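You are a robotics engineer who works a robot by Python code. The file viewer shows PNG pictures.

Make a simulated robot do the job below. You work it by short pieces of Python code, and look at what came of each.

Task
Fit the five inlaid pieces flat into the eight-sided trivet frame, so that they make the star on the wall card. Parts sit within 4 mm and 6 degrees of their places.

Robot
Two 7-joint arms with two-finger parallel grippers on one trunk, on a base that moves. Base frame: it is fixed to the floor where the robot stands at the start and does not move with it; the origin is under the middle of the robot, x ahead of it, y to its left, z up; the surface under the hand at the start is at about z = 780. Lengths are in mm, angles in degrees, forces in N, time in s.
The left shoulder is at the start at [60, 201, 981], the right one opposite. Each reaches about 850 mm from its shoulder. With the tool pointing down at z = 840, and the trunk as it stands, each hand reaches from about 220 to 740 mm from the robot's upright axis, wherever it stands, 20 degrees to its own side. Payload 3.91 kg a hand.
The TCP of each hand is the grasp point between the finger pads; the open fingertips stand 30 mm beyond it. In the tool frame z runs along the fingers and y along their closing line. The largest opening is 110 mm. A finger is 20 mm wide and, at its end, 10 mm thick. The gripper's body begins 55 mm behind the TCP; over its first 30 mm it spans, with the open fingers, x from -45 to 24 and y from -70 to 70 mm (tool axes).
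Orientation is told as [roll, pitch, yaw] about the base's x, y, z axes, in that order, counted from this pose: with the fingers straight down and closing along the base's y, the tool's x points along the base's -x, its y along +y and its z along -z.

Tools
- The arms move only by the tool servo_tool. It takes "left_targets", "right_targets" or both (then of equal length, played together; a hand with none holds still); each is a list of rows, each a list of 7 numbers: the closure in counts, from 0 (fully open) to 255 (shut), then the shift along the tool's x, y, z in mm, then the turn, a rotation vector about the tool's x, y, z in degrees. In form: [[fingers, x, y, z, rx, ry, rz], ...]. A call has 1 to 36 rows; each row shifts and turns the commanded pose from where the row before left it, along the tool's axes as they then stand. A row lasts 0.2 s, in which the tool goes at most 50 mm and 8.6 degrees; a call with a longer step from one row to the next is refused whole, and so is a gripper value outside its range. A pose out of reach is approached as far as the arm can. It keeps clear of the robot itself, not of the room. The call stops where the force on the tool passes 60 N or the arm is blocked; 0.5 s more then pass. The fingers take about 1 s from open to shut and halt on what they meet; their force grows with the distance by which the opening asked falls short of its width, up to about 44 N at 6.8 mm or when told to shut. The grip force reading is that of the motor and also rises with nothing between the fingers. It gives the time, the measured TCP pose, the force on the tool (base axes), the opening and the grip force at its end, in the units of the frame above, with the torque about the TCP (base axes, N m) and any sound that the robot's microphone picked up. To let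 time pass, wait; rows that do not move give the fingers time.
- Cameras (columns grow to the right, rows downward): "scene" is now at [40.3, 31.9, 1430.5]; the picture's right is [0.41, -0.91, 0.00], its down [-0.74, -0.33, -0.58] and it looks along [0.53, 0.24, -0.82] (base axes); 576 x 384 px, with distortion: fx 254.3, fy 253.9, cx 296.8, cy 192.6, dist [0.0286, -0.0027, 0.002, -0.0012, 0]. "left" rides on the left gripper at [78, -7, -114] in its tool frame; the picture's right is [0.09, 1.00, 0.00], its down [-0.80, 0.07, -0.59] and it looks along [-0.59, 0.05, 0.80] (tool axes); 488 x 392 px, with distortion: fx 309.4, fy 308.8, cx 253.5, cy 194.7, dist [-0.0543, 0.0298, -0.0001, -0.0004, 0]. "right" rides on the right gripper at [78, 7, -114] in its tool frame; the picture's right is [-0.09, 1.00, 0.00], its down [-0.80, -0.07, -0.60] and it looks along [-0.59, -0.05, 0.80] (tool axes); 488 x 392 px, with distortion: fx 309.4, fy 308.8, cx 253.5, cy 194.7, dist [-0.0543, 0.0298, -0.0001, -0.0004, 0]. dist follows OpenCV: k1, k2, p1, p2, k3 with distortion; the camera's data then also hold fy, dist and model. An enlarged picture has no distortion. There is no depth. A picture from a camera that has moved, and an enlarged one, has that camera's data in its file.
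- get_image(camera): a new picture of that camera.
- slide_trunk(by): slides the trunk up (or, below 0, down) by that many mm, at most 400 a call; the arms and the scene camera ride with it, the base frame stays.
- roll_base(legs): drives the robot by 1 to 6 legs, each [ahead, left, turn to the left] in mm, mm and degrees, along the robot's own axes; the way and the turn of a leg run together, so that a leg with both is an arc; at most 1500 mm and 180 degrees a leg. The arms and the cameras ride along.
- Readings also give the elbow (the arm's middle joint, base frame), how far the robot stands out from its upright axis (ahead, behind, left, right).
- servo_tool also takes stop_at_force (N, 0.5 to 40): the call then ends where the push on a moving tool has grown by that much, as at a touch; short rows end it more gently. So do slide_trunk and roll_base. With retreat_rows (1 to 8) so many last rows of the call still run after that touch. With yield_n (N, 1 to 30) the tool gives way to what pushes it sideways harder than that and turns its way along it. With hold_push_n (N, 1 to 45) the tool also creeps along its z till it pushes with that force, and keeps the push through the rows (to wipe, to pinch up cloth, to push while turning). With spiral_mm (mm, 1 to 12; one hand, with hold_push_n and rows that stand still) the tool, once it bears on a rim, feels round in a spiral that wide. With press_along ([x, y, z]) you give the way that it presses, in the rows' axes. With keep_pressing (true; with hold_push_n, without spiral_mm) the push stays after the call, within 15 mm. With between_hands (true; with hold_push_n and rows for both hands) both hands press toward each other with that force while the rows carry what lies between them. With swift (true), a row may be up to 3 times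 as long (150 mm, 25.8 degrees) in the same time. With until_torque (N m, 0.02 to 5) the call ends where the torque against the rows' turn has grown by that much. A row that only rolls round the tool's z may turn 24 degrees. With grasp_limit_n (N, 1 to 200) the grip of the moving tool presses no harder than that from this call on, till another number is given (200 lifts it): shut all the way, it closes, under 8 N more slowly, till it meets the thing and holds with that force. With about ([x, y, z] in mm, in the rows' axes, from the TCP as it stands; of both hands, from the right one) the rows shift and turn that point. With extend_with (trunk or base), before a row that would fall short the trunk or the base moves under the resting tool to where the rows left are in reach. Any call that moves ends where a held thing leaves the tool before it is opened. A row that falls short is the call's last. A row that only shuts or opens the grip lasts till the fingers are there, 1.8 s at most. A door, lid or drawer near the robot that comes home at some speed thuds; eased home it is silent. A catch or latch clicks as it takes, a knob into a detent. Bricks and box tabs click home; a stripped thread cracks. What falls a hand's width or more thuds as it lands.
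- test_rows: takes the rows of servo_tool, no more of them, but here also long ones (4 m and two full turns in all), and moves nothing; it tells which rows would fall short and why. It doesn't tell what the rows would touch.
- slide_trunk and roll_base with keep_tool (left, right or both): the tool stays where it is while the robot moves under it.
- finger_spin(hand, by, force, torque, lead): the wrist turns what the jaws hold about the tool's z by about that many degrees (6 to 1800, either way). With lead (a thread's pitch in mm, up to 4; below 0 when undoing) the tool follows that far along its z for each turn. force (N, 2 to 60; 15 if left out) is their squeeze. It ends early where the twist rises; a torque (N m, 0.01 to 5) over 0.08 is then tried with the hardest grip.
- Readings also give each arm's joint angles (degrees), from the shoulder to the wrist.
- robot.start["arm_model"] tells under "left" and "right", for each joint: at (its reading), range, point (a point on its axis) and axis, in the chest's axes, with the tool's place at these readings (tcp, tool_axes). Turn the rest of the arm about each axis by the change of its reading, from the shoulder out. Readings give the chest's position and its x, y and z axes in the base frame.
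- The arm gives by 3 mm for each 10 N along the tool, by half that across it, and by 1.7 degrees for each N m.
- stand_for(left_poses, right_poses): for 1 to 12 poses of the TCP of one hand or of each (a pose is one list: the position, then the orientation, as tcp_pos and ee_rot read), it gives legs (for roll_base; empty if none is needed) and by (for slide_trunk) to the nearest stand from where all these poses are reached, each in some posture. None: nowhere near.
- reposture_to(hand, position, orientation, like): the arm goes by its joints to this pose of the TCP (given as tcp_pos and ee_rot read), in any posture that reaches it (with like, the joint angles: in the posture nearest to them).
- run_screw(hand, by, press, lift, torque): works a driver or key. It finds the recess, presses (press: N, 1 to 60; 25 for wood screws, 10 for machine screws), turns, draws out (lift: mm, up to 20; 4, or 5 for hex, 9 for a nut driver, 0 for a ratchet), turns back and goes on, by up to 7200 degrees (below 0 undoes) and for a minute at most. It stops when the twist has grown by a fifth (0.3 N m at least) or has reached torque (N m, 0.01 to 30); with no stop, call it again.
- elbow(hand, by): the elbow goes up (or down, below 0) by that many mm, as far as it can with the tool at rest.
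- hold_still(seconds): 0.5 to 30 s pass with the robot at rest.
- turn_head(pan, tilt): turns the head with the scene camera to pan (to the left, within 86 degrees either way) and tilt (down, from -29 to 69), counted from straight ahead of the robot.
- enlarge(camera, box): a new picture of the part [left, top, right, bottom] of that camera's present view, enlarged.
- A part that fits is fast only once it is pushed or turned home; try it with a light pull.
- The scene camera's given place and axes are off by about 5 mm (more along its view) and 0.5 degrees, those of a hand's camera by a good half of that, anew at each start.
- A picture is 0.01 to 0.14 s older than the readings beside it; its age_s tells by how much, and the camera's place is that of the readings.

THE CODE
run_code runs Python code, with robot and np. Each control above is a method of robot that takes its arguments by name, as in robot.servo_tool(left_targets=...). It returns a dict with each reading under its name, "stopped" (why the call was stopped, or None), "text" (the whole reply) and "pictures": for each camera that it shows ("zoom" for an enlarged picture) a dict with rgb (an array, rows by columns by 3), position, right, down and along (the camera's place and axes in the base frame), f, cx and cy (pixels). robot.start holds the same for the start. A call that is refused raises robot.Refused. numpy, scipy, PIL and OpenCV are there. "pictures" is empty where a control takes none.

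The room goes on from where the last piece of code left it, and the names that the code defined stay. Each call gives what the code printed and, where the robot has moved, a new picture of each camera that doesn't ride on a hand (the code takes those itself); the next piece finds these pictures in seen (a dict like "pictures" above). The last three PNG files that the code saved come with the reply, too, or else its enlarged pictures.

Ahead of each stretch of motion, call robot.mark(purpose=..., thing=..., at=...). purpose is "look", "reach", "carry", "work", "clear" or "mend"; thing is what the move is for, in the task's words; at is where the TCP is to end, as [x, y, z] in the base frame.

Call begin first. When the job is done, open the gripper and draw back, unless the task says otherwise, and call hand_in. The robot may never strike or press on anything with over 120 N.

Request:
begin()

```text
The code runs in /workdir/runs/start0.
clock: 0.0
left_tcp_pos: [361.7, 451.9, 1038.1]
left_ee_rot: [0.1, 0.1, 0.0]
left_force: [-0.4, -0.4, 0.6]
left_wrist_torque: [0.04, -0.01, 0.01]
left_finger_gap: 110.4
left_grip_force: 0.0
left_joint angles: [17.0, 3.6, -9.4, 87.3, -17.6, 80.4, -24.8]
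left_elbow: [80.2, 324.6, 1297.3]
right_tcp_pos: [445.3, -3.0, 1030.5]
right_ee_rot: [-0.1, 0.1, 0.0]
right_force: [0.3, 0.6, 0.4]
right_wrist_torque: [-0.01, -0.06, 0.0]
right_finger_gap: 109.9
right_grip_force: 0.0
right_joint angles: [-39.4, 32.4, -6.1, 79.0, -13.5, 80.4, 37.6]
right_elbow: [199.0, -188.9, 1290.7]
trunk travel left (down, up): [-425.0, 165.0]
robot x, y, heading: [1.1, -1.8, -0.1]
stands out: [498.0, 287.0, 523.0, 298.0]
chest position: [2.0, 1.0, 981.5]
chest axes: [[1.0, 0.0, -0.0015], [0.0, 1.0, -0.001], [0.0015, 0.001, 1.0]]
head pan, tilt: [24.1, 54.5]
at 0 s; pictures: scene
```

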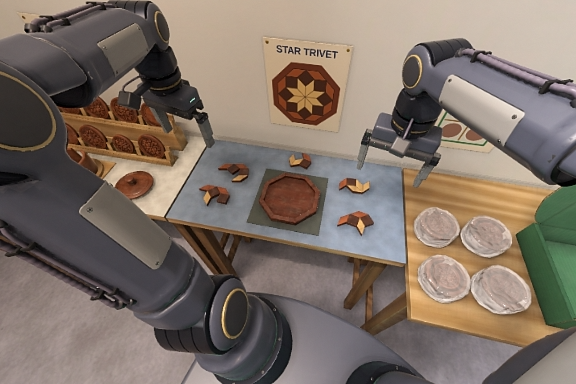

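```python
from PIL import Image
import cv2, json
print(robot.start.keys())
p=robot.start['pictures']['scene']
print({k:v for k,v in p.items() if k!='rgb'})
r=robot.enlarge(camera='scene',box=[255,30,360,135]); card=r['pictures']['zoom']
Image.fromarray(card['rgb']).save('card.png')
print({k:v for k,v in card.items() if k!='rgb'}, card['rgb'].shape)
r=robot.enlarge(camera='scene',box=[185,135,395,255]); z=r['pictures']['zoom']
Image.fromarray(z['rgb']).save('table.png')
print(z['rgb'].shape)
print(r['text'])
print(robot.start['arm_model'])
```

```text
dict_keys(['stopped', 'text', 'clock', 'left_tcp_pos', 'left_ee_rot', 'left_force', 'left_wrist_torque', 'left_finger_gap', 'left_grip_force', 'left_joint angles', 'left_elbow', 'right_tcp_pos', 'right_ee_rot', 'right_force', 'right_wrist_torque', 'right_finger_gap', 'right_grip_force', 'right_joint angles', 'right_elbow', 'trunk travel left (down, up)', 'robot x, y, heading', 'stands out', 'chest position', 'chest axes', 'head pan, tilt', 'pictures', 'arm_model'])
{'position': array([  40.3,   31.9, 1430.5]), 'right': array([ 4.081e-01, -9.130e-01,  3.000e-04]), 'down': array([-0.7444, -0.3329, -0.5789]), 'along': array([ 0.5286,  0.236 , -0.8154]), 'f': 254.3, 'cx': 296.8, 'cy': 192.6, 'fy': 253.9, 'dist': array([ 0.0286, -0.0027,  0.002 , -0.0012,  0.    ]), 'model': 'radial', 'age_s': 0.084}
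{'position': array([  40.3,   31.9, 1430.5]), 'right': array([ 4.081e-01, -9.130e-01,  3.000e-04]), 'down': array([-0.7444, -0.3329, -0.5789]), 'along': array([ 0.5286,  0.236 , -0.8154]), 'f': 938.3, 'cx': 248.5, 'cy': 596.5, 'age_s': 0.084} (384, 576, 3)
(384, 576, 3)
2.76 times; it has an f, cx and cy of its own
{'left': {'at': [16.99, 3.58, -9.43, 87.3, -17.56, 80.41, -24.76], 'range': [[-129.0, 129.0], [-84.0, 118.0], [-147.0, 147.0], [2.0, 152.0], [-164.0, 164.0], [-115.0, 115.0], [-172.0, 172.0]], 'point': [[58.8, 145.4, -150.7], [58.5, 200.5, 0.5], [64.4, 236.8, 95.0], [78.2, 321.6, 315.4], [167.7, 362.8, 299.0], [357.7, 450.5, 264.1], [357.9, 450.5, 194.1]], 'axis': [[-0.0014, 0.342, 0.9397], [-0.2917, 0.8987, -0.3275], [-0.0583, -0.3585, -0.9317], [-0.4442, 0.8452, -0.2974], [-0.8958, -0.413, 0.1644], [-0.4186, 0.9082, 0.0003], [-0.0019, -0.0012, 1.0]], 'slides': [False, False, False, False, False, False, False], 'tcp': [358.1, 450.7, 59.1], 'tool_axes': [[-1.0, 0.0002, -0.0019], [0.0001, 1.0, 0.0012], [0.0019, 0.0012, -1.0]]}, 'right': {'at': [-39.41, 32.41, -6.09, 79.01, -13.48, 80.4, 37.57], 'range': [[-129.0, 129.0], [-84.0, 118.0], [-147.0, 147.0], [2.0, 152.0], [-164.0, 164.0], [-115.0, 115.0], [-172.0, 172.0]], 'point': [[58.8, -147.0, -151.0], [58.5, -202.4, 0.1], [100.4, -199.4, 92.4], [198.0, -192.5, 307.8], [276.1, -132.4, 291.4], [442.0, -4.9, 256.5], [442.2, -4.8, 186.5]], 'axis': [[0.0014, 0.3438, -0.9391], [-0.6353, 0.7255, 0.2647], [0.4127, 0.0293, 0.9104], [-0.5624, 0.7944, 0.2295], [0.782, 0.6012, -0.1645], [-0.6095, 0.7928, -0.0004], [0.002, 0.001, -1.0]], 'slides': [False, False, False, False, False, False, False], 'tcp': [442.4, -4.7, 51.5], 'tool_axes': [[-1.0, 0.0002, -0.002], [0.0002, 1.0, 0.001], [0.002, 0.001, -1.0]]}}
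at 0 s; pictures: card.png, table.png
```

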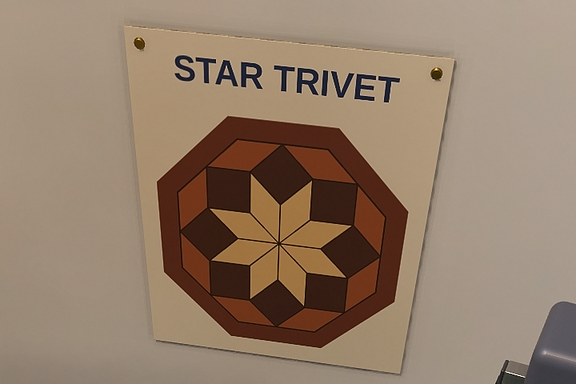

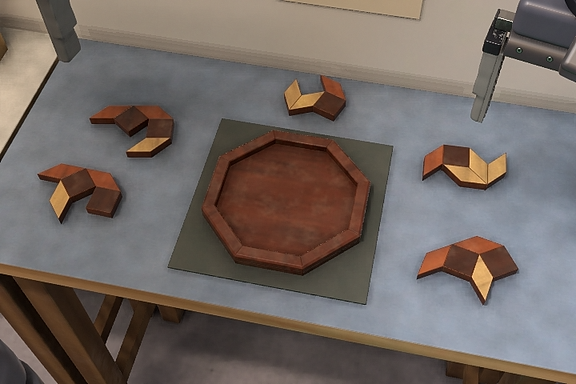

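```python
def proj(cam,P):
    P=np.atleast_2d(np.asarray(P,float)); d=P-cam['position']
    X=d@cam['right'];Y=d@cam['down'];Z=d@cam['along']
    x=X/Z;y=Y/Z
    if 'dist' in cam and cam['dist'] is not None:
        k1,k2,p1,p2,k3=cam['dist'];r2=x*x+y*y
        g=1+k1*r2+k2*r2**2+k3*r2**3
        x,y=x*g+2*p1*x*y+p2*(r2+2*x*x),y*g+p1*(r2+2*y*y)+2*p2*x*y
    return np.stack([cam['f']*x+cam['cx'],cam.get('fy',cam['f'])*y+cam['cy']],-1)
def ray(cam,uv):
    uv=np.atleast_2d(np.asarray(uv,float))
    K=np.array([[cam['f'],0,cam['cx']],[0,cam.get('fy',cam['f']),cam['cy']],[0,0,1]])
    D=np.array(cam['dist']) if 'dist' in cam else np.zeros(5)
    n=cv2.undistortPoints(uv.reshape(-1,1,2),K,D).reshape(-1,2)
    return n[:,:1]*cam['right']+n[:,1:]*cam['down']+cam['along']
def back(cam,uv,z):
    d=ray(cam,uv); t=(z-cam['position'][2])/d[:,2]
    return cam['position']+d*t[:,None]
def topview(cam,c,half,z,s=4):
    # image up = +x, image left = +y
    n=int(2*half*s); j,i=np.meshgrid(np.arange(n),np.arange(n))
    X=c[0]+half-(i+.5)/s; Y=c[1]+half-(j+.5)/s
    uv=proj(cam,np.stack([X.ravel(),Y.ravel(),np.full(X.size,z)],-1)).reshape(n,n,2).astype(np.float32)
    return cv2.remap(np.ascontiguousarray(cam['rgb']),uv[...,0],uv[...,1],cv2.INTER_CUBIC)
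sc=robot.start['pictures']['scene']
cent={'A':(234,172),'B':(214,194),'C':(300,161),'D':(354,185),'E':(356,221),'F':(290,198)}
Z={}
for k,(u,v) in cent.items():
    w=48 if k!='F' else 60
    Z[k]=robot.enlarge(camera='scene',box=[u-w,v-w*2//3,u+w,v+w*2//3])['pictures']['zoom']
    print(k,back(sc,[u,v],790),Z[k]['f'])
tv={k:topview(Z[k],back(sc,cent[k],790)[0],70 if k!='F' else 110,790,3.5 if k!='F' else 4) for k in cent}
Image.fromarray(np.vstack([np.hstack([tv['A'],tv['C'],tv['D']]),np.hstack([tv['B'],tv['B']*0,tv['E']])])).save('tv.png')
Image.fromarray(tv['F']).save('tvF.png')
Image.fromarray(np.vstack([np.hstack([Z[k]['rgb'] for k in 'ACD']),np.hstack([Z[k]['rgb'] for k in 'BFE'])])).save('zz.png')
```

```text
A [[447.36697451 438.52021035 790.        ]] 1525.5
B [[347.29713941 446.83121684 790.        ]] 1525.5
C [[580.06884821 261.05199671 790.        ]] 1523.6
D [[556.16721353  64.59890649 790.        ]] 1523.6
E [[433.70983879  22.17153546 790.        ]] 1525.5
F [[428.64903031 227.93057099 790.        ]] 1220.1
at 0 s; pictures: tv.png, tvF.png, zz.png
```

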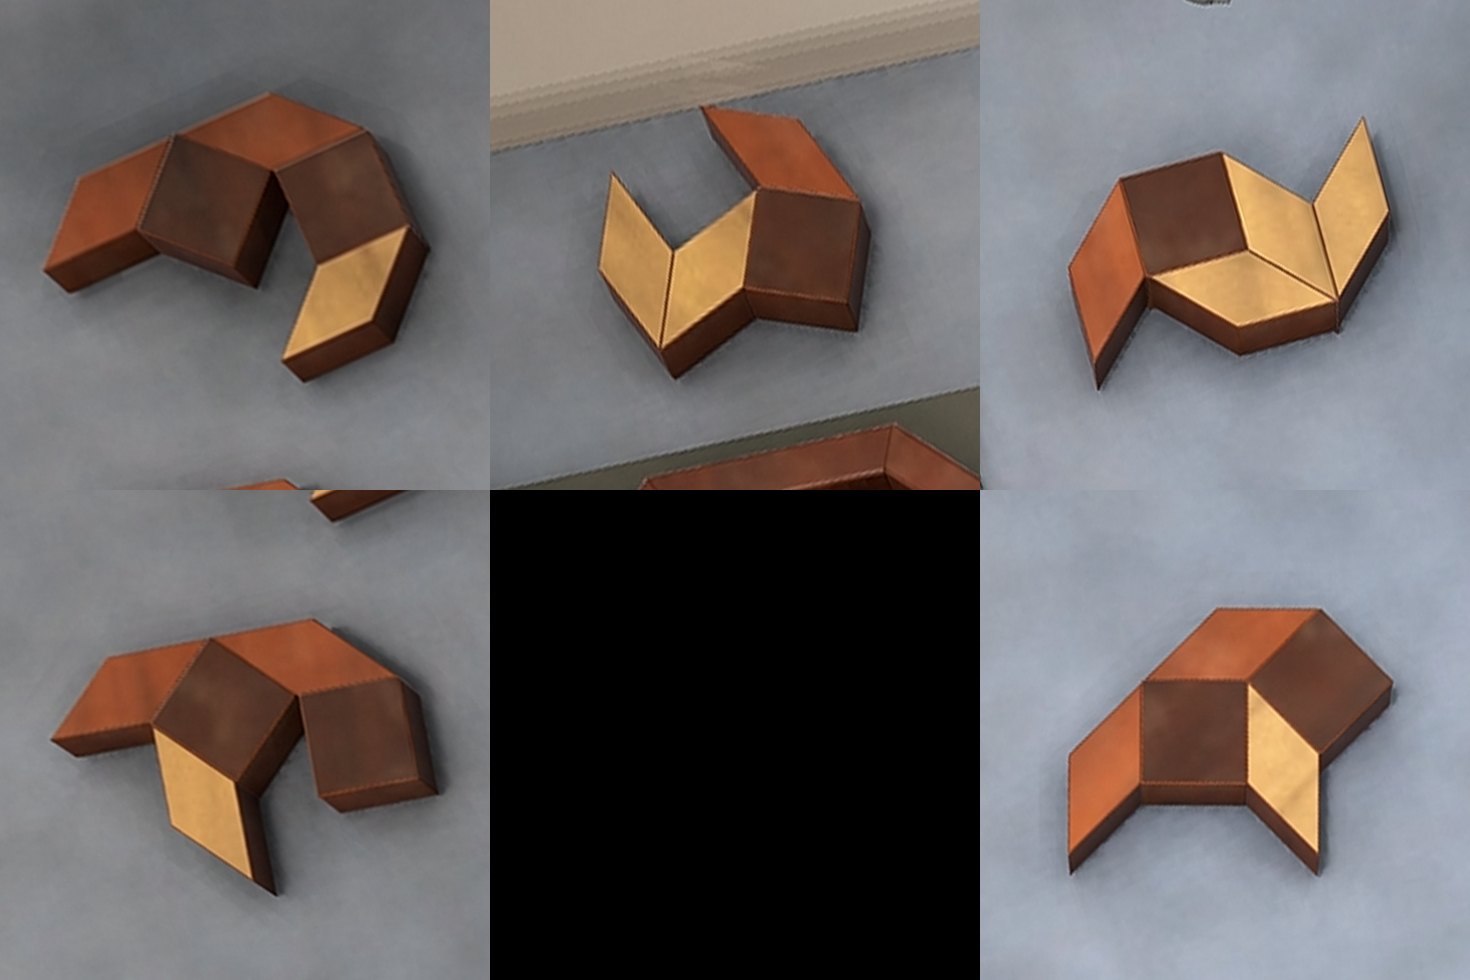

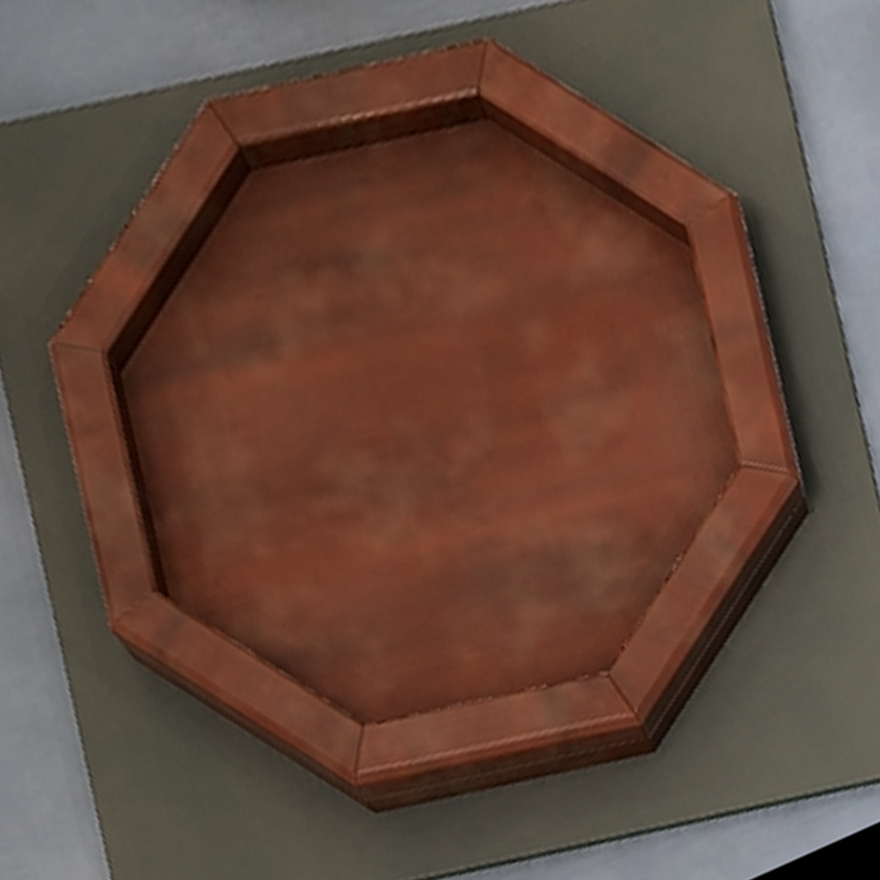

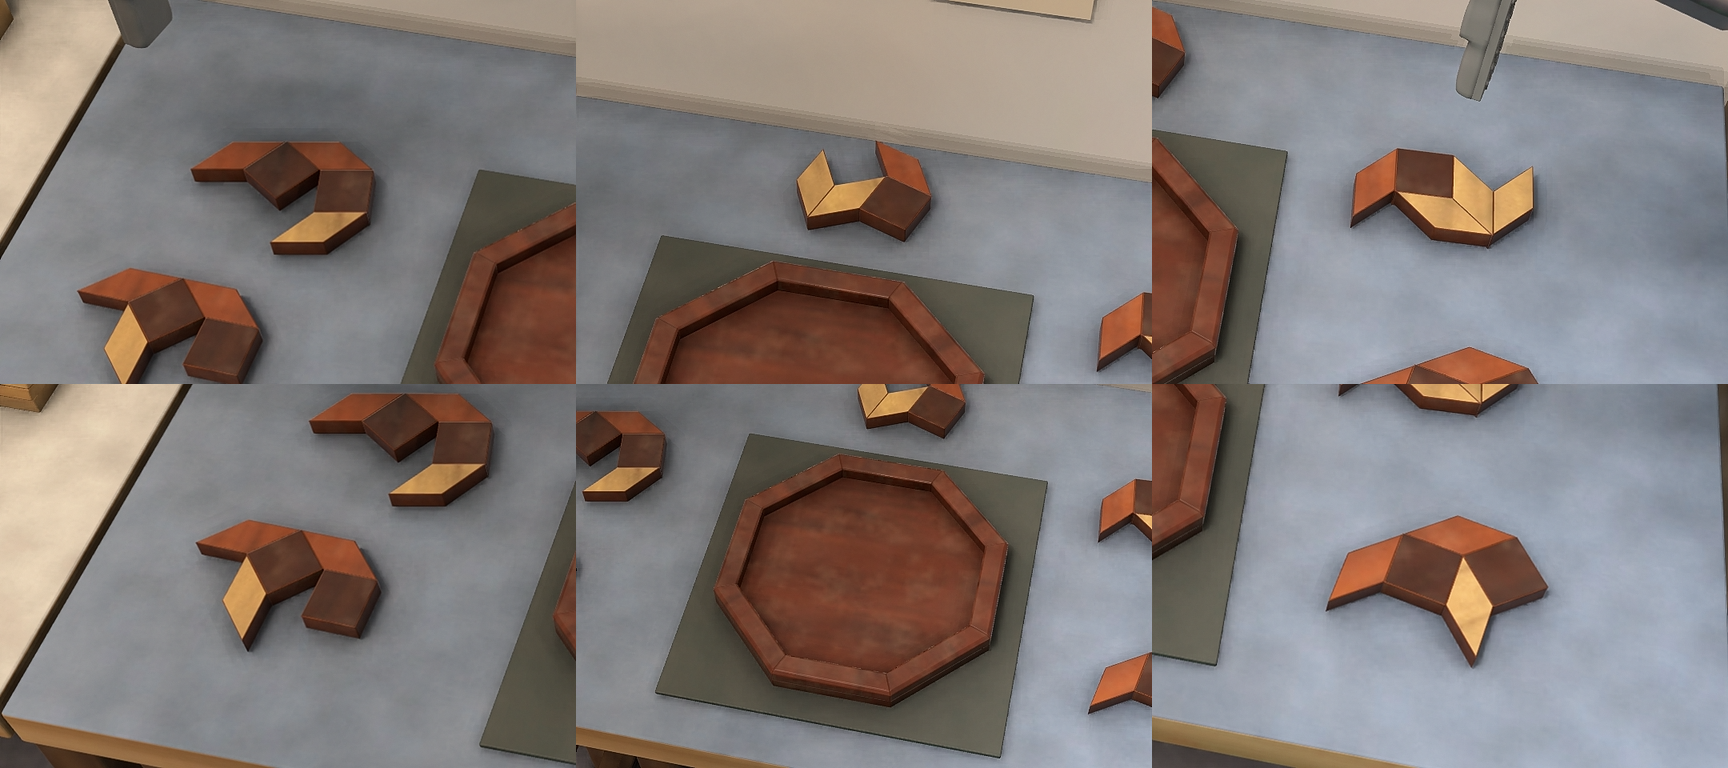

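```python
L0=robot.get_image(camera='left')['pictures']['left']
R0=robot.get_image(camera='right')['pictures']['right']
Image.fromarray(cv2.resize(np.hstack([L0['rgb'],R0['rgb']]),None,fx=1.6,fy=1.6,interpolation=cv2.INTER_CUBIC)).save('hands.png')
for c in (L0,R0): print({k:v for k,v in c.items() if k!='rgb'})
g1=robot.enlarge(camera='scene',box=[340,110,460,190])['pictures']['zoom']
g2=robot.enlarge(camera='scene',box=[110,70,230,150])['pictures']['zoom']
Image.fromarray(np.hstack([g2['rgb'],g1['rgb']])).save('grip.png')
```

```text
{'position': array([ 283.2,  444.6, 1152.4]), 'right': array([-0.0881,  0.9961, -0.0016]), 'down': array([0.8016, 0.0718, 0.5936]), 'along': array([ 0.5913,  0.0511, -0.8048]), 'f': 309.4, 'cx': 253.5, 'cy': 194.7, 'fy': 308.8, 'dist': array([-0.0543,  0.0298, -0.0001, -0.0004,  0.    ]), 'model': 'radial', 'age_s': 0.083}
{'position': array([ 368. ,    2.7, 1145.4]), 'right': array([ 8.95e-02,  9.96e-01, -9.00e-04]), 'down': array([ 0.8012, -0.0715,  0.594 ]), 'along': array([ 0.5916, -0.0539, -0.8044]), 'f': 309.4, 'cx': 253.5, 'cy': 194.7, 'fy': 308.8, 'dist': array([-0.0543,  0.0298, -0.0001, -0.0004,  0.    ]), 'model': 'radial', 'age_s': 0.115}
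at 0 s; pictures: hands.png, grip.png
```

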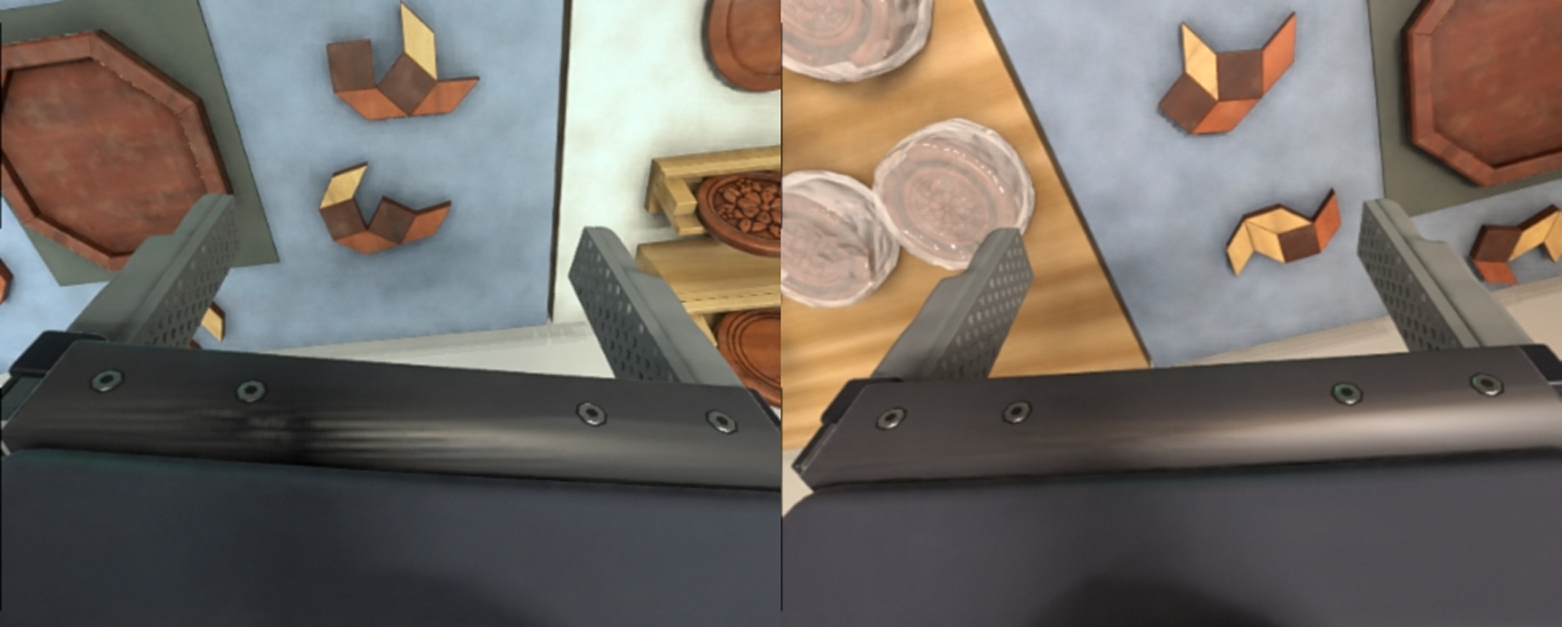

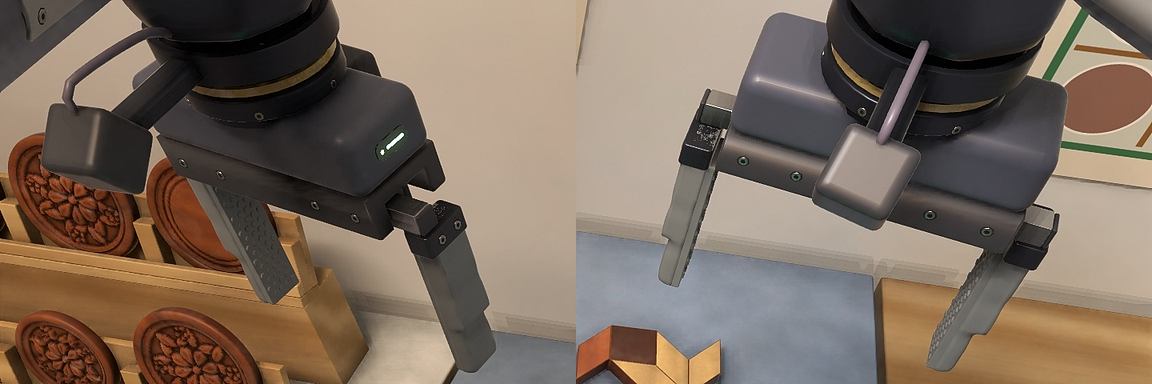

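```python
HZ={}
for k,cam,(u,v) in [('A','left',(240,132)),('B','left',(250,44)),('E','right',(280,48)),('D','right',(315,146))]:
    w=66
    HZ[k]=robot.enlarge(camera=cam,box=[u-w,max(0,v-53),u+w,max(0,v-53)+106])['pictures']['zoom']
    print(HZ[k]['rgb'].shape,HZ[k]['f'])
Image.fromarray(cv2.resize(np.vstack([np.hstack([HZ[k]['rgb'] for k in 'AD']),np.hstack([HZ[k]['rgb'] for k in 'BE'])]),None,fx=1.5,fy=1.5,interpolation=cv2.INTER_CUBIC)).save('hz.png')
FL=robot.enlarge(camera='left',box=[0,0,200,180])['pictures']['zoom']
FR=robot.enlarge(camera='right',box=[330,0,488,190])['pictures']['zoom']
Image.fromarray(cv2.resize(np.hstack([FL['rgb'],FR['rgb']]),None,fx=1.5,fy=1.5,interpolation=cv2.INTER_CUBIC)).save('fz.png')
```

```text
(392, 488, 3) 1129.0
(392, 488, 3) 1107.0
(392, 488, 3) 1103.5
(392, 488, 3) 1126.3
at 0 s; pictures: hz.png, fz.png
```

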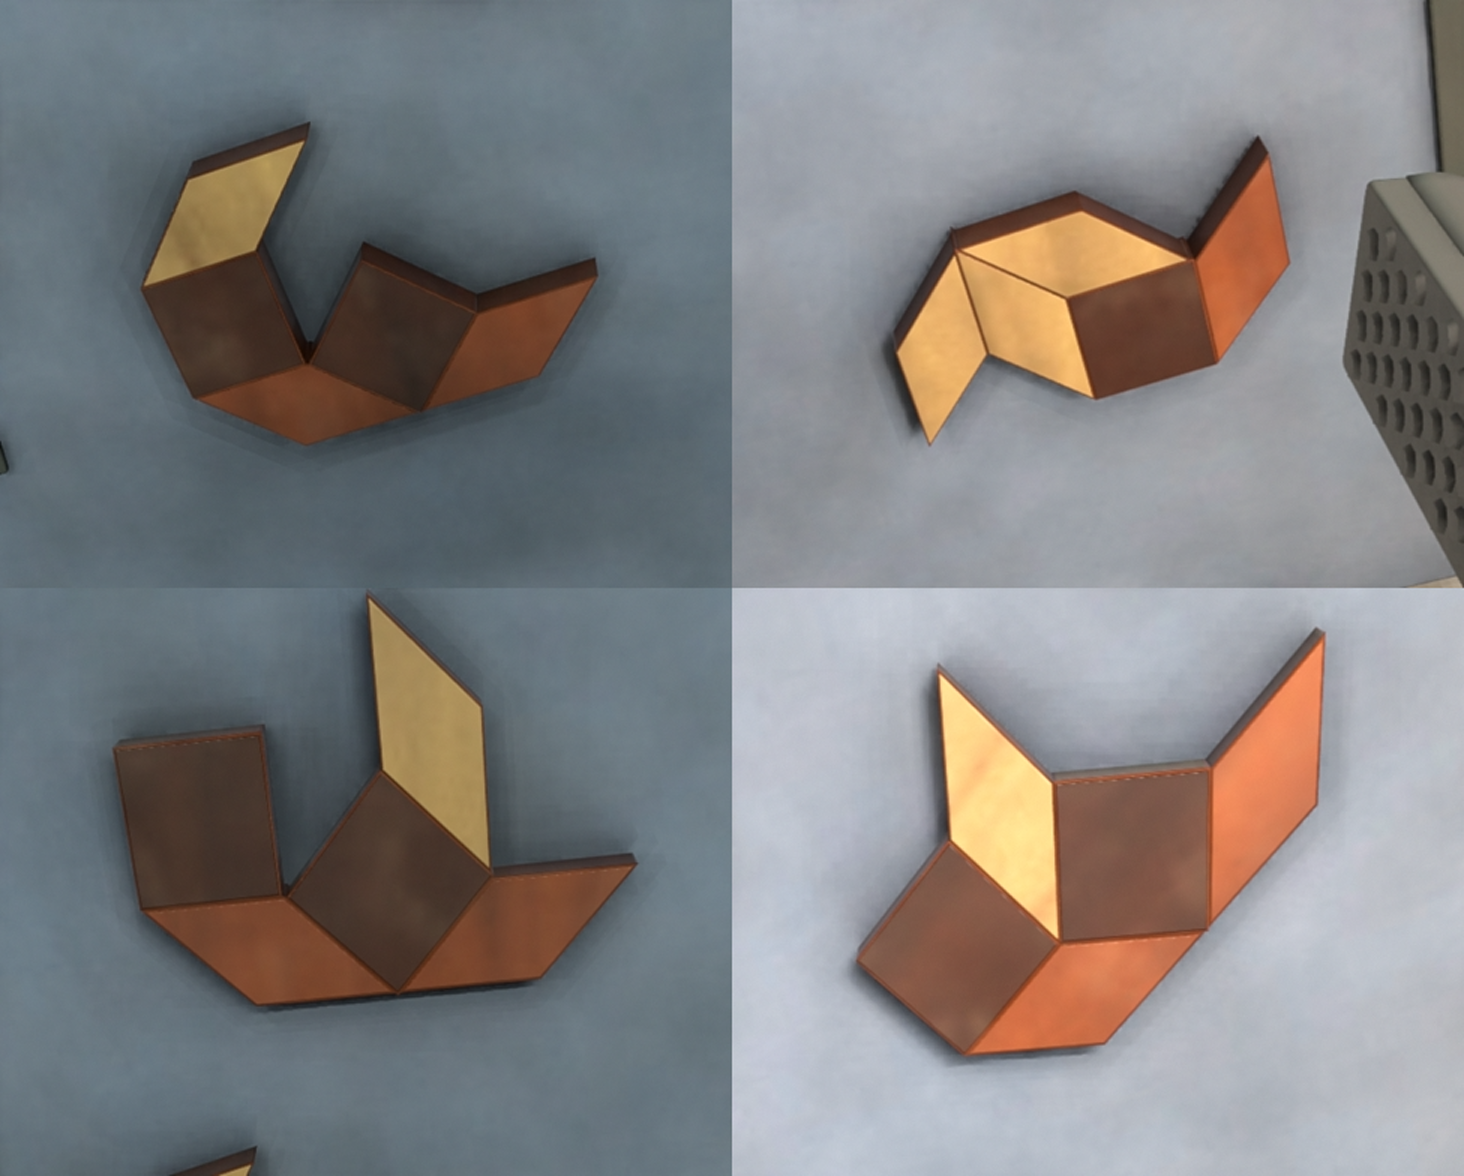

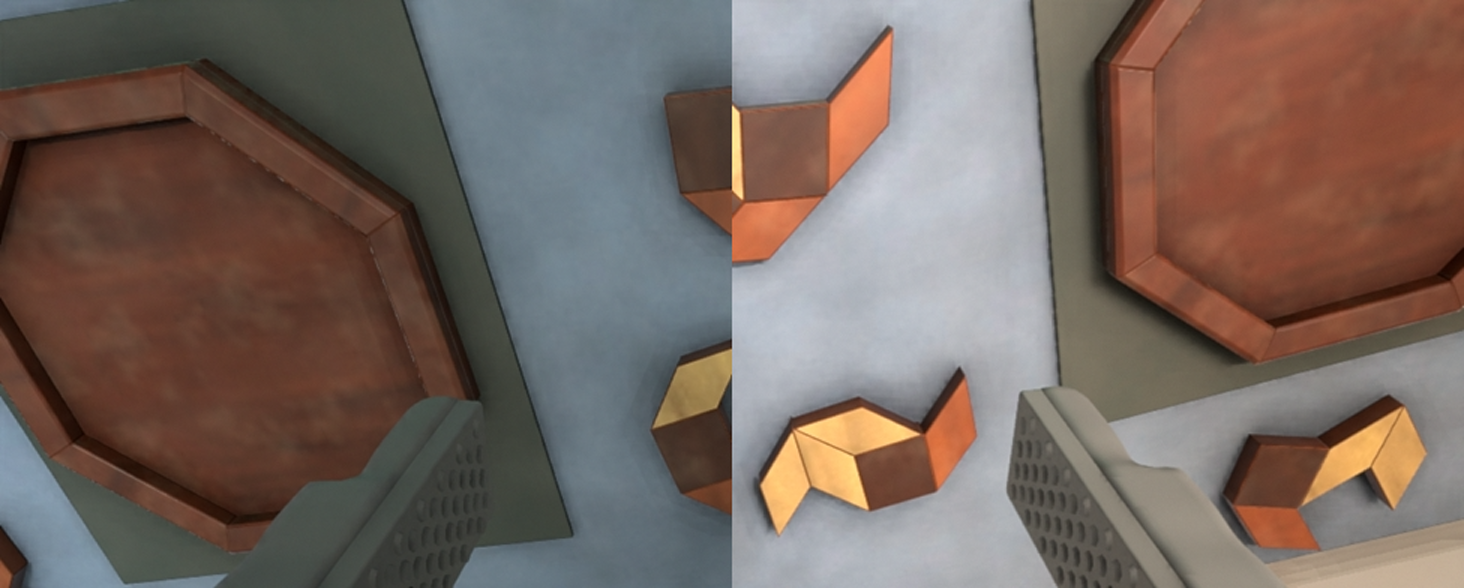

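```python
from scipy.optimize import least_squares
from scipy.ndimage import map_coordinates, gaussian_filter, gaussian_filter1d
from scipy.spatial.transform import Rotation as Rot
def e(k): return np.array([np.cos(k*np.pi/4),np.sin(k*np.pi/4)])
def tile(t,k):
    if t=='L': return np.array([0*e(0),e(k),e(k)+e(k+1),e(k+1)])
    if t=='S': return np.array([e(k),e(k)+e(k-1),e(k)+e(k-1)+e(k+1),e(k)+e(k+1)])
    if t=='O': b=e(k)+e(k+1); return np.array([b,b+e(k-1),b+e(k-1)+e(k+2),b+e(k+2)])
PC={'A':[('L',-1),('S',0),('O',0),('S',1),('O',1)],'B':[('L',1),('S',0),('O',0),('S',1),('O',1)],
    'C':[('L',0),('L',1),('S',0),('O',0)],'D':[('L',-2),('L',-1),('L',0),('S',0),('O',0)],'E':[('L',0),('S',0),('O',0),('S',1),('O',1)]}
OFF={'D':0,'C':1,'B':2,'E':4,'A':6}
assert len({(t,(k+OFF[p])%8) for p in PC for t,k in PC[p]})==24
def R2(a): a=np.radians(a); return np.array([[np.cos(a),-np.sin(a)],[np.sin(a),np.cos(a)]])
def edges(p):
    out=[]
    for t,k in PC[p]:
        T=tile(t,k)
        for i in range(4): out.append([T[i],T[(i+1)%4],t,None])
    for a in out:
        for b in out:
            if np.allclose(a[0],b[1]) and np.allclose(a[1],b[0]): a[3]=b[2]
    return out
ED={p:edges(p) for p in PC}
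def outline(p):
    E=[x for x in ED[p] if x[3] is None]; o=[E[0]]
    while len(o)<len(E): o.append([x for x in E if np.allclose(x[0],o[-1][1])][0])
    return np.array([x[0] for x in o])
OUT={p:outline(p) for p in PC}
init={'A':((283,360),(45,270),e(1)+e(2)+e(3)),'B':((250,388),(52,250),e(1)+e(2)+e(3)),'C':((172,345),(213,106),e(0)+e(1)+e(2)),'D':((355,300),(115,365),e(0)+e(1)+e(2)),'E':((338,362),(90,363),e(1)+e(2)+e(3))}
pose={}
for k,(p0,p1,v) in init.items():
    c=back(sc,cent[k],790)[0]
    w=lambda p:np.array([c[0]+70-p[1]/3.5,c[1]+70-p[0]/3.5])
    d=w(p1)-w(p0); pose[k]=np.r_[w(p0),np.degrees(np.arctan2(d[1],d[0])-np.arctan2(v[1],v[0]))]
    print(k,pose[k].round(1),np.linalg.norm(d)/np.linalg.norm(v))
def W(ps,pts,z):
    q=np.asarray(pts)@R2(ps[2]).T+ps[:2]; return np.c_[q,np.full(len(q),z)]
def samples(p,a,cam,ps,z,n=7):
    # rows: local point (unit a), outward normal, kind(0 silhouette,1 light veneer)
    S=[]
    for p0,p1,t,nb in ED[p]:
        d=p1-p0; nrm=np.array([d[1],-d[0]])
        mid=W(ps,[(p0+p1)/2*a],z)[0]; facing=(cam['position']-mid)[:2]@(R2(ps[2])@nrm)/(cam['position'][2]-z)
        for s in np.linspace(.2,.8,n):
            q=p0+d*s
            if t=='L' and nb!='L': S.append(np.r_[q,nrm,1 if nb else 2])
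            elif nb is None and facing<-0.02: S.append(np.r_[q,nrm,0])
    return np.array(S)
def find_edges(cam,P,N,kind,rng):
    img=cam['rgb'].astype(float); ts=np.linspace(-rng,rng,int(rng*20)+1); res=[];ok=[]
    for p,n,kd in zip(P,N,kind):
        tn=np.cross([0,0,1],n); prof=0
        for o in (-1,-.5,0,.5,1):
            uv=proj(cam,p+ts[:,None]*n+o*tn)
            prof=prof+np.stack([map_coordinates(img[...,c],[uv[:,1],uv[:,0]],order=1,mode='nearest') for c in range(3)],-1)/5
        inside=(uv.min()>2) and uv[:,0].max()<img.shape[1]-3 and uv[:,1].max()<img.shape[0]-3
        sig=prof[:,1] if kd>0 else -prof[:,2]
        g=-gaussian_filter1d(sig,2,order=1,mode='nearest'); i=int(np.argmax(g))
        good=inside and 1<i<len(ts)-2 and g[i]>0.5
        t=ts[i]
        if good: t+=0.5*(g[i-1]-g[i+1])/(g[i-1]-2*g[i]+g[i+1])*(ts[1]-ts[0])
        res.append(proj(cam,p+t*n)[0]); ok.append(good)
    return np.array(res),np.array(ok)
def fit(p,cam,ps,z,a=30.,ins=(0.3,0.5,0.8),free=False,rngs=(5,3,1.5,1.2),verbose=True):
    ps=np.array(ps,float); ins=np.array(ins,float)
    for it,rng in enumerate(rngs):
        S=samples(p,a,cam,ps,z); kd=S[:,4].astype(int)
        P=W(ps,S[:,:2]*a-S[:,2:4]*ins[kd][:,None],z); N=np.c_[S[:,2:4]@R2(ps[2]).T,np.zeros(len(S))]
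        uv,ok=find_edges(cam,P,N,kd,rng); Q=back(cam,uv[ok],z)[:,:2]; S=S[ok]; kd=kd[ok]
        fr=free and it>0
        def f(x):
            aa,ii=(x[3],x[4:7]) if fr else (a,ins)
            l=(Q-x[:2])@R2(x[2]); r=((l-S[:,:2]*aa)*S[:,2:4]).sum(1)+ii[kd]
            return np.r_[r,0.01*(ii-0.5)]
        x=least_squares(f,np.r_[ps,a,ins] if fr else ps,loss='cauchy',f_scale=0.25 if it>0 else 1).x
        ps=x[:3]
        if fr: a=x[3]; ins=x[4:7]
    r=f(x)[:-3]
    if verbose: print(p,'pose',ps.round(2),'a',round(a,2),'ins',ins.round(2),'n',len(r),'mad',np.median(abs(r)).round(2),'in',(abs(r)<.4).mean().round(2))
    return ps,a,uv[ok],S
def draw(cam,items,s=2):
    im=cv2.resize(cam['rgb'],None,fx=s,fy=s,interpolation=cv2.INTER_CUBIC)
    for P,col in items:
        uv=(proj(cam,P)+.5)*s-.5
        cv2.polylines(im,[np.round(uv*16).astype(np.int32)],True,col,1,cv2.LINE_AA,4)
    return im
fs={};fh={}
for k in PC: fs[k]=fit(k,Z[k],pose[k],790,free=True)
for k in HZ: fh[k]=fit(k,HZ[k],fs[k][0],790,free=True,rngs=(9,6,3,1.5,1.2))
Image.fromarray(np.vstack([np.hstack([draw(HZ[k],[(W(fh[k][0],OUT[k]*fh[k][1],790),(0,255,0))],1.5) for k in r]) for r in ('AD','BE')])).save('hz.png')
```

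```text
A [414.5 427.7 -20.7] 30.11313935935837
B [306.4 445.4 -34.9] 28.562536956126934
C [551.5 281.9 -54.7] 28.69804545811938
D [540.5  33.2  60.2] 29.426481219205073
E [ 4.003e+02 -4.400e+00  2.000e-01] 29.350228163749065
A pose [412.66 429.56 -21.06] a 30.25 ins [ 1.43 -0.26  0.88] n 63 mad 0.11 in 0.87
B pose [303.91 443.29 -34.16] a 30.37 ins [0.86 0.54 0.96] n 63 mad 0.05 in 0.94
C pose [549.02 282.47 -52.72] a 30.09 ins [0.42 0.4  0.9 ] n 56 mad 0.04 in 0.89
D pose [539.52  32.    59.87] a 30.28 ins [0.97 0.35 1.02] n 70 mad 0.07 in 1.0
E pose [ 3.9755e+02 -5.3200e+00 -2.9000e-01] a 30.44 ins [1.06 0.51 0.96] n 63 mad 0.02 in 1.0
A pose [415.08 427.64 -21.34] a 30.17 ins [0.62 0.3  0.92] n 63 mad 0.02 in 1.0
B pose [308.25 443.1  -34.66] a 27.95 ins [-3.97 -0.2   0.05] n 63 mad 0.04 in 0.89
E pose [401.74  -4.34  -0.49] a 29.38 ins [-1.15 -0.09  0.84] n 63 mad 0.04 in 1.0
D pose [543.46  31.9   59.67] a 30.12 ins [0.69 0.31 0.91] n 77 mad 0.02 in 1.0
at 0 s; pictures: hz.png
```

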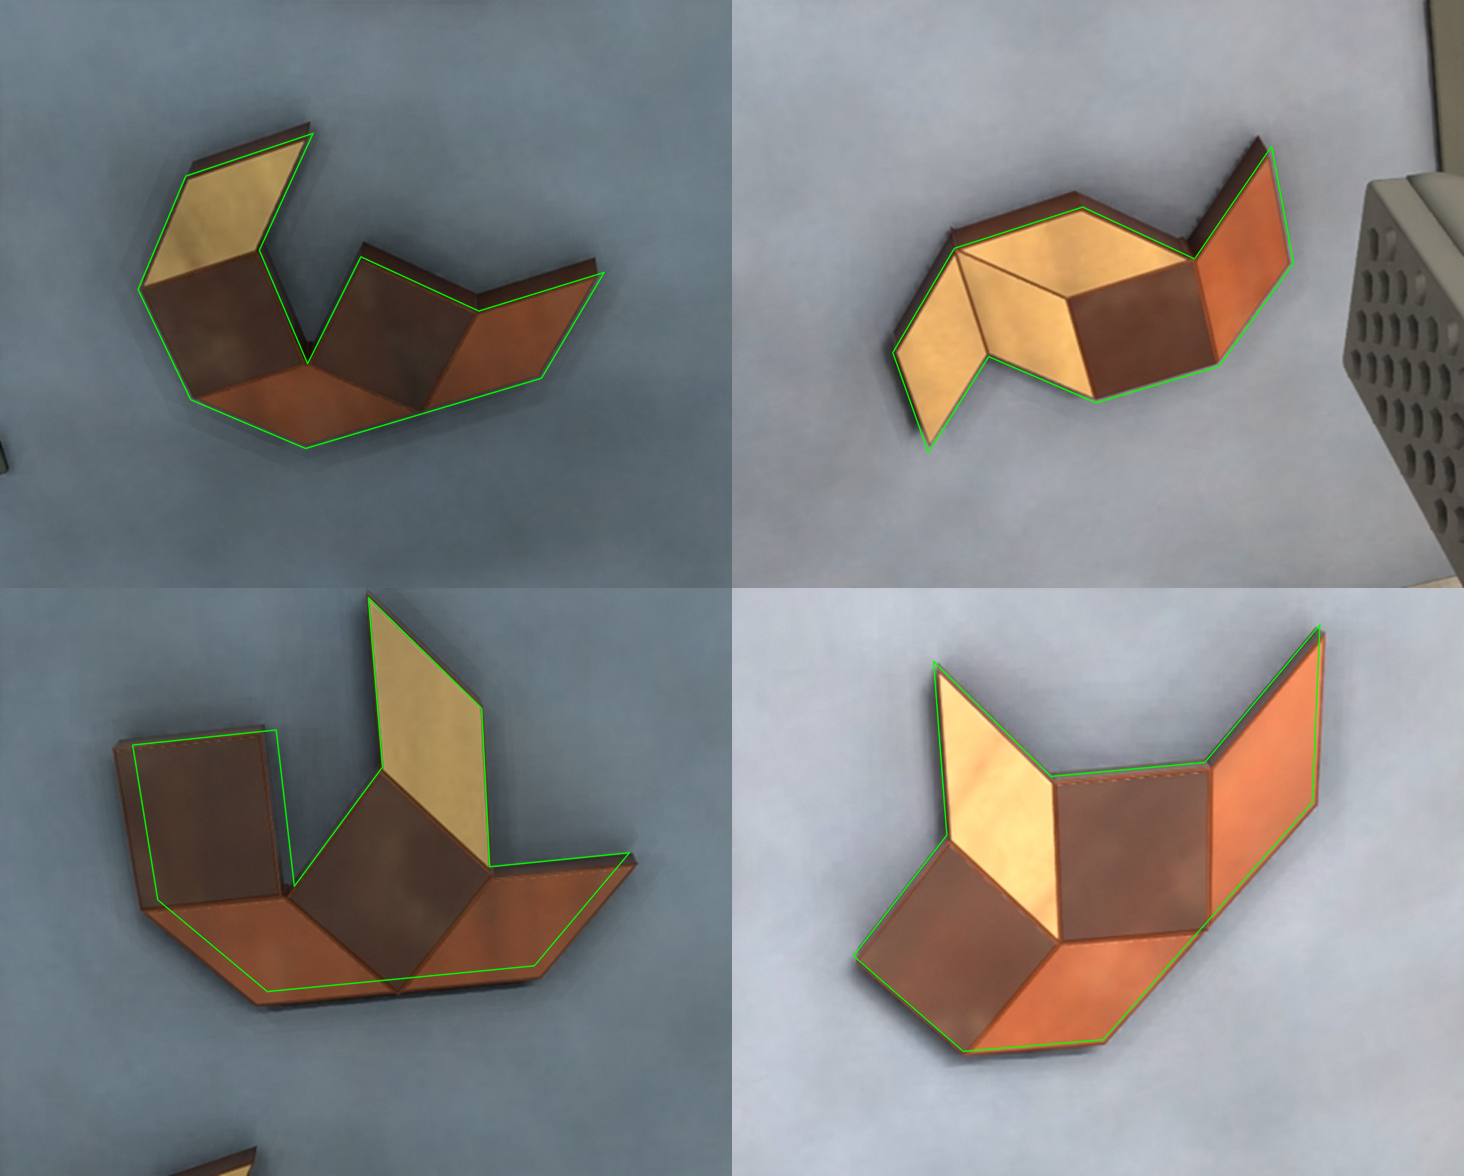

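```python
INS=(0.55,0.3,0.9)
def find_edges(cam,P,N,kind,rng):
    img=cam['rgb'].astype(float); ts=np.linspace(-rng,rng,int(rng*20)+1); res=[];ok=[]
    for p,n,kd in zip(P,N,kind):
        tn=np.cross([0,0,1],n); prof=0
        for o in (-1,-.5,0,.5,1):
            uv=proj(cam,p+ts[:,None]*n+o*tn)
            prof=prof+np.stack([map_coordinates(img[...,c],[uv[:,1],uv[:,0]],order=1,mode='nearest') for c in range(3)],-1)/5
        inside=(uv.min()>2) and uv[:,0].max()<img.shape[1]-3 and uv[:,1].max()<img.shape[0]-3
        sig=prof[:,1] if kd>0 else (prof[:,0]-prof[:,2])
        g=-gaussian_filter1d(sig,2,order=1,mode='nearest'); i=int(np.argmax(g))
        good=inside and 1<i<len(ts)-2 and g[i]>0.5
        t=ts[i]
        if good: t+=0.5*(g[i-1]-g[i+1])/(g[i-1]-2*g[i]+g[i+1])*(ts[1]-ts[0])
        res.append(proj(cam,p+t*n)[0]); ok.append(good)
    return np.array(res),np.array(ok)
def fit(p,cam,ps,z,a=30.,ins=INS,free=False,rngs=(5,3,1.5,1.2),verbose=True,mask=None):
    ps=np.array(ps,float); ins=np.array(ins,float)
    for it,rng in enumerate(rngs):
        S=samples(p,a,cam,ps,z); kd=S[:,4].astype(int)
        P=W(ps,S[:,:2]*a-S[:,2:4]*ins[kd][:,None],z); N=np.c_[S[:,2:4]@R2(ps[2]).T,np.zeros(len(S))]
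        uv,ok=find_edges(cam,P,N,kd,rng)
        if mask is not None: ok&=mask(P,kd)
        Q=back(cam,uv[ok],z)[:,:2]; S=S[ok]; kd=kd[ok]
        fr=free and it>0
        def f(x):
            aa=x[3] if fr else a
            l=(Q-x[:2])@R2(x[2]); return ((l-S[:,:2]*aa)*S[:,2:4]).sum(1)+ins[kd]
        x=least_squares(f,np.r_[ps,a] if fr else ps,loss='cauchy',f_scale=0.25 if it>0 else 1).x
        ps=x[:3]
        if fr: a=x[3]
    r=f(x)
    if verbose: print(p,'pose',ps.round(2),'a',round(a,2),'z(a=30)',round(cam['position'][2]-(cam['position'][2]-z)*30/a,1),'n',len(r),'mad',np.median(abs(r)).round(2),'in',(abs(r)<.4).mean().round(2),[np.median(r[kd==j]).round(2) for j in range(3) if (kd==j).any()])
    return ps,a,uv[ok],S
np.set_printoptions(suppress=True,linewidth=160)
for k in PC: fs[k]=fit(k,Z[k],fs[k][0],790,free=True)
for k in HZ: fh[k]=fit(k,HZ[k],fs[k][0]+[3,0,0],790,free=True,rngs=(4,3,1.5,1.2))
Image.fromarray(np.vstack([np.hstack([draw(HZ[k],[(W(fh[k][0],OUT[k]*fh[k][1],790),(0,255,0))],1.2) for k in r]) for r in ('AD','BE')])).save('hz.png')
FZ=robot.enlarge(camera='scene',box=[244,166,340,230])['pictures']['zoom']
Image.fromarray(cv2.resize(FZ['rgb'],None,fx=2.5,fy=2.5,interpolation=cv2.INTER_CUBIC)).save('fz.png')
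a1=robot.enlarge(camera='right',box=[385,60,467,126])['pictures']['zoom']
a2=robot.enlarge(camera='left',box=[0,10,82,76])['pictures']['zoom']
Image.fromarray(cv2.resize(np.hstack([a1['rgb'],a2['rgb']]),None,fx=1.6,fy=1.6,interpolation=cv2.INTER_CUBIC)).save('fz2.png')
```

```text
A pose [412.89 429.24 -20.74] a 30.12 z(a=30) 792.5 n 63 mad 0.08 in 1.0 [np.float64(-0.01), np.float64(0.38), np.float64(0.17)]
B pose [304.1  443.41 -33.98] a 30.1 z(a=30) 792.1 n 63 mad 0.05 in 1.0 [np.float64(0.01), np.float64(-0.02), np.float64(-0.01)]
C pose [549.04 282.49 -52.73] a 30.02 z(a=30) 790.4 n 56 mad 0.06 in 1.0 [np.float64(-0.01), np.float64(-0.04), np.float64(0.02)]
D pose [539.62  32.03  59.92] a 30.05 z(a=30) 791.1 n 70 mad 0.05 in 1.0 [np.float64(-0.02), np.float64(0.07), np.float64(0.02)]
E pose [397.64  -5.27  -0.31] a 30.12 z(a=30) 792.5 n 63 mad 0.03 in 1.0 [np.float64(0.01), np.float64(-0.01), np.float64(-0.01)]
A pose [415.14 427.58 -21.33] a 30.07 z(a=30) 790.8 n 63 mad 0.02 in 1.0 [np.float64(0.01), np.float64(0.05), np.float64(0.01)]
B pose [306.29 441.89 -34.51] a 30.16 z(a=30) 791.9 n 63 mad 0.03 in 1.0 [np.float64(0.02), np.float64(-0.06), np.float64(-0.02)]
E pose [401.55  -4.39  -0.58] a 30.06 z(a=30) 790.7 n 63 mad 0.03 in 1.0 [np.float64(-0.01), np.float64(-0.02), np.float64(-0.02)]
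D pose [543.54  31.84  59.76] a 30.04 z(a=30) 790.5 n 77 mad 0.04 in 1.0 [np.float64(-0.02), np.float64(0.06), np.float64(0.03)]
at 0 s; pictures: hz.png, fz.png, fz2.png
```

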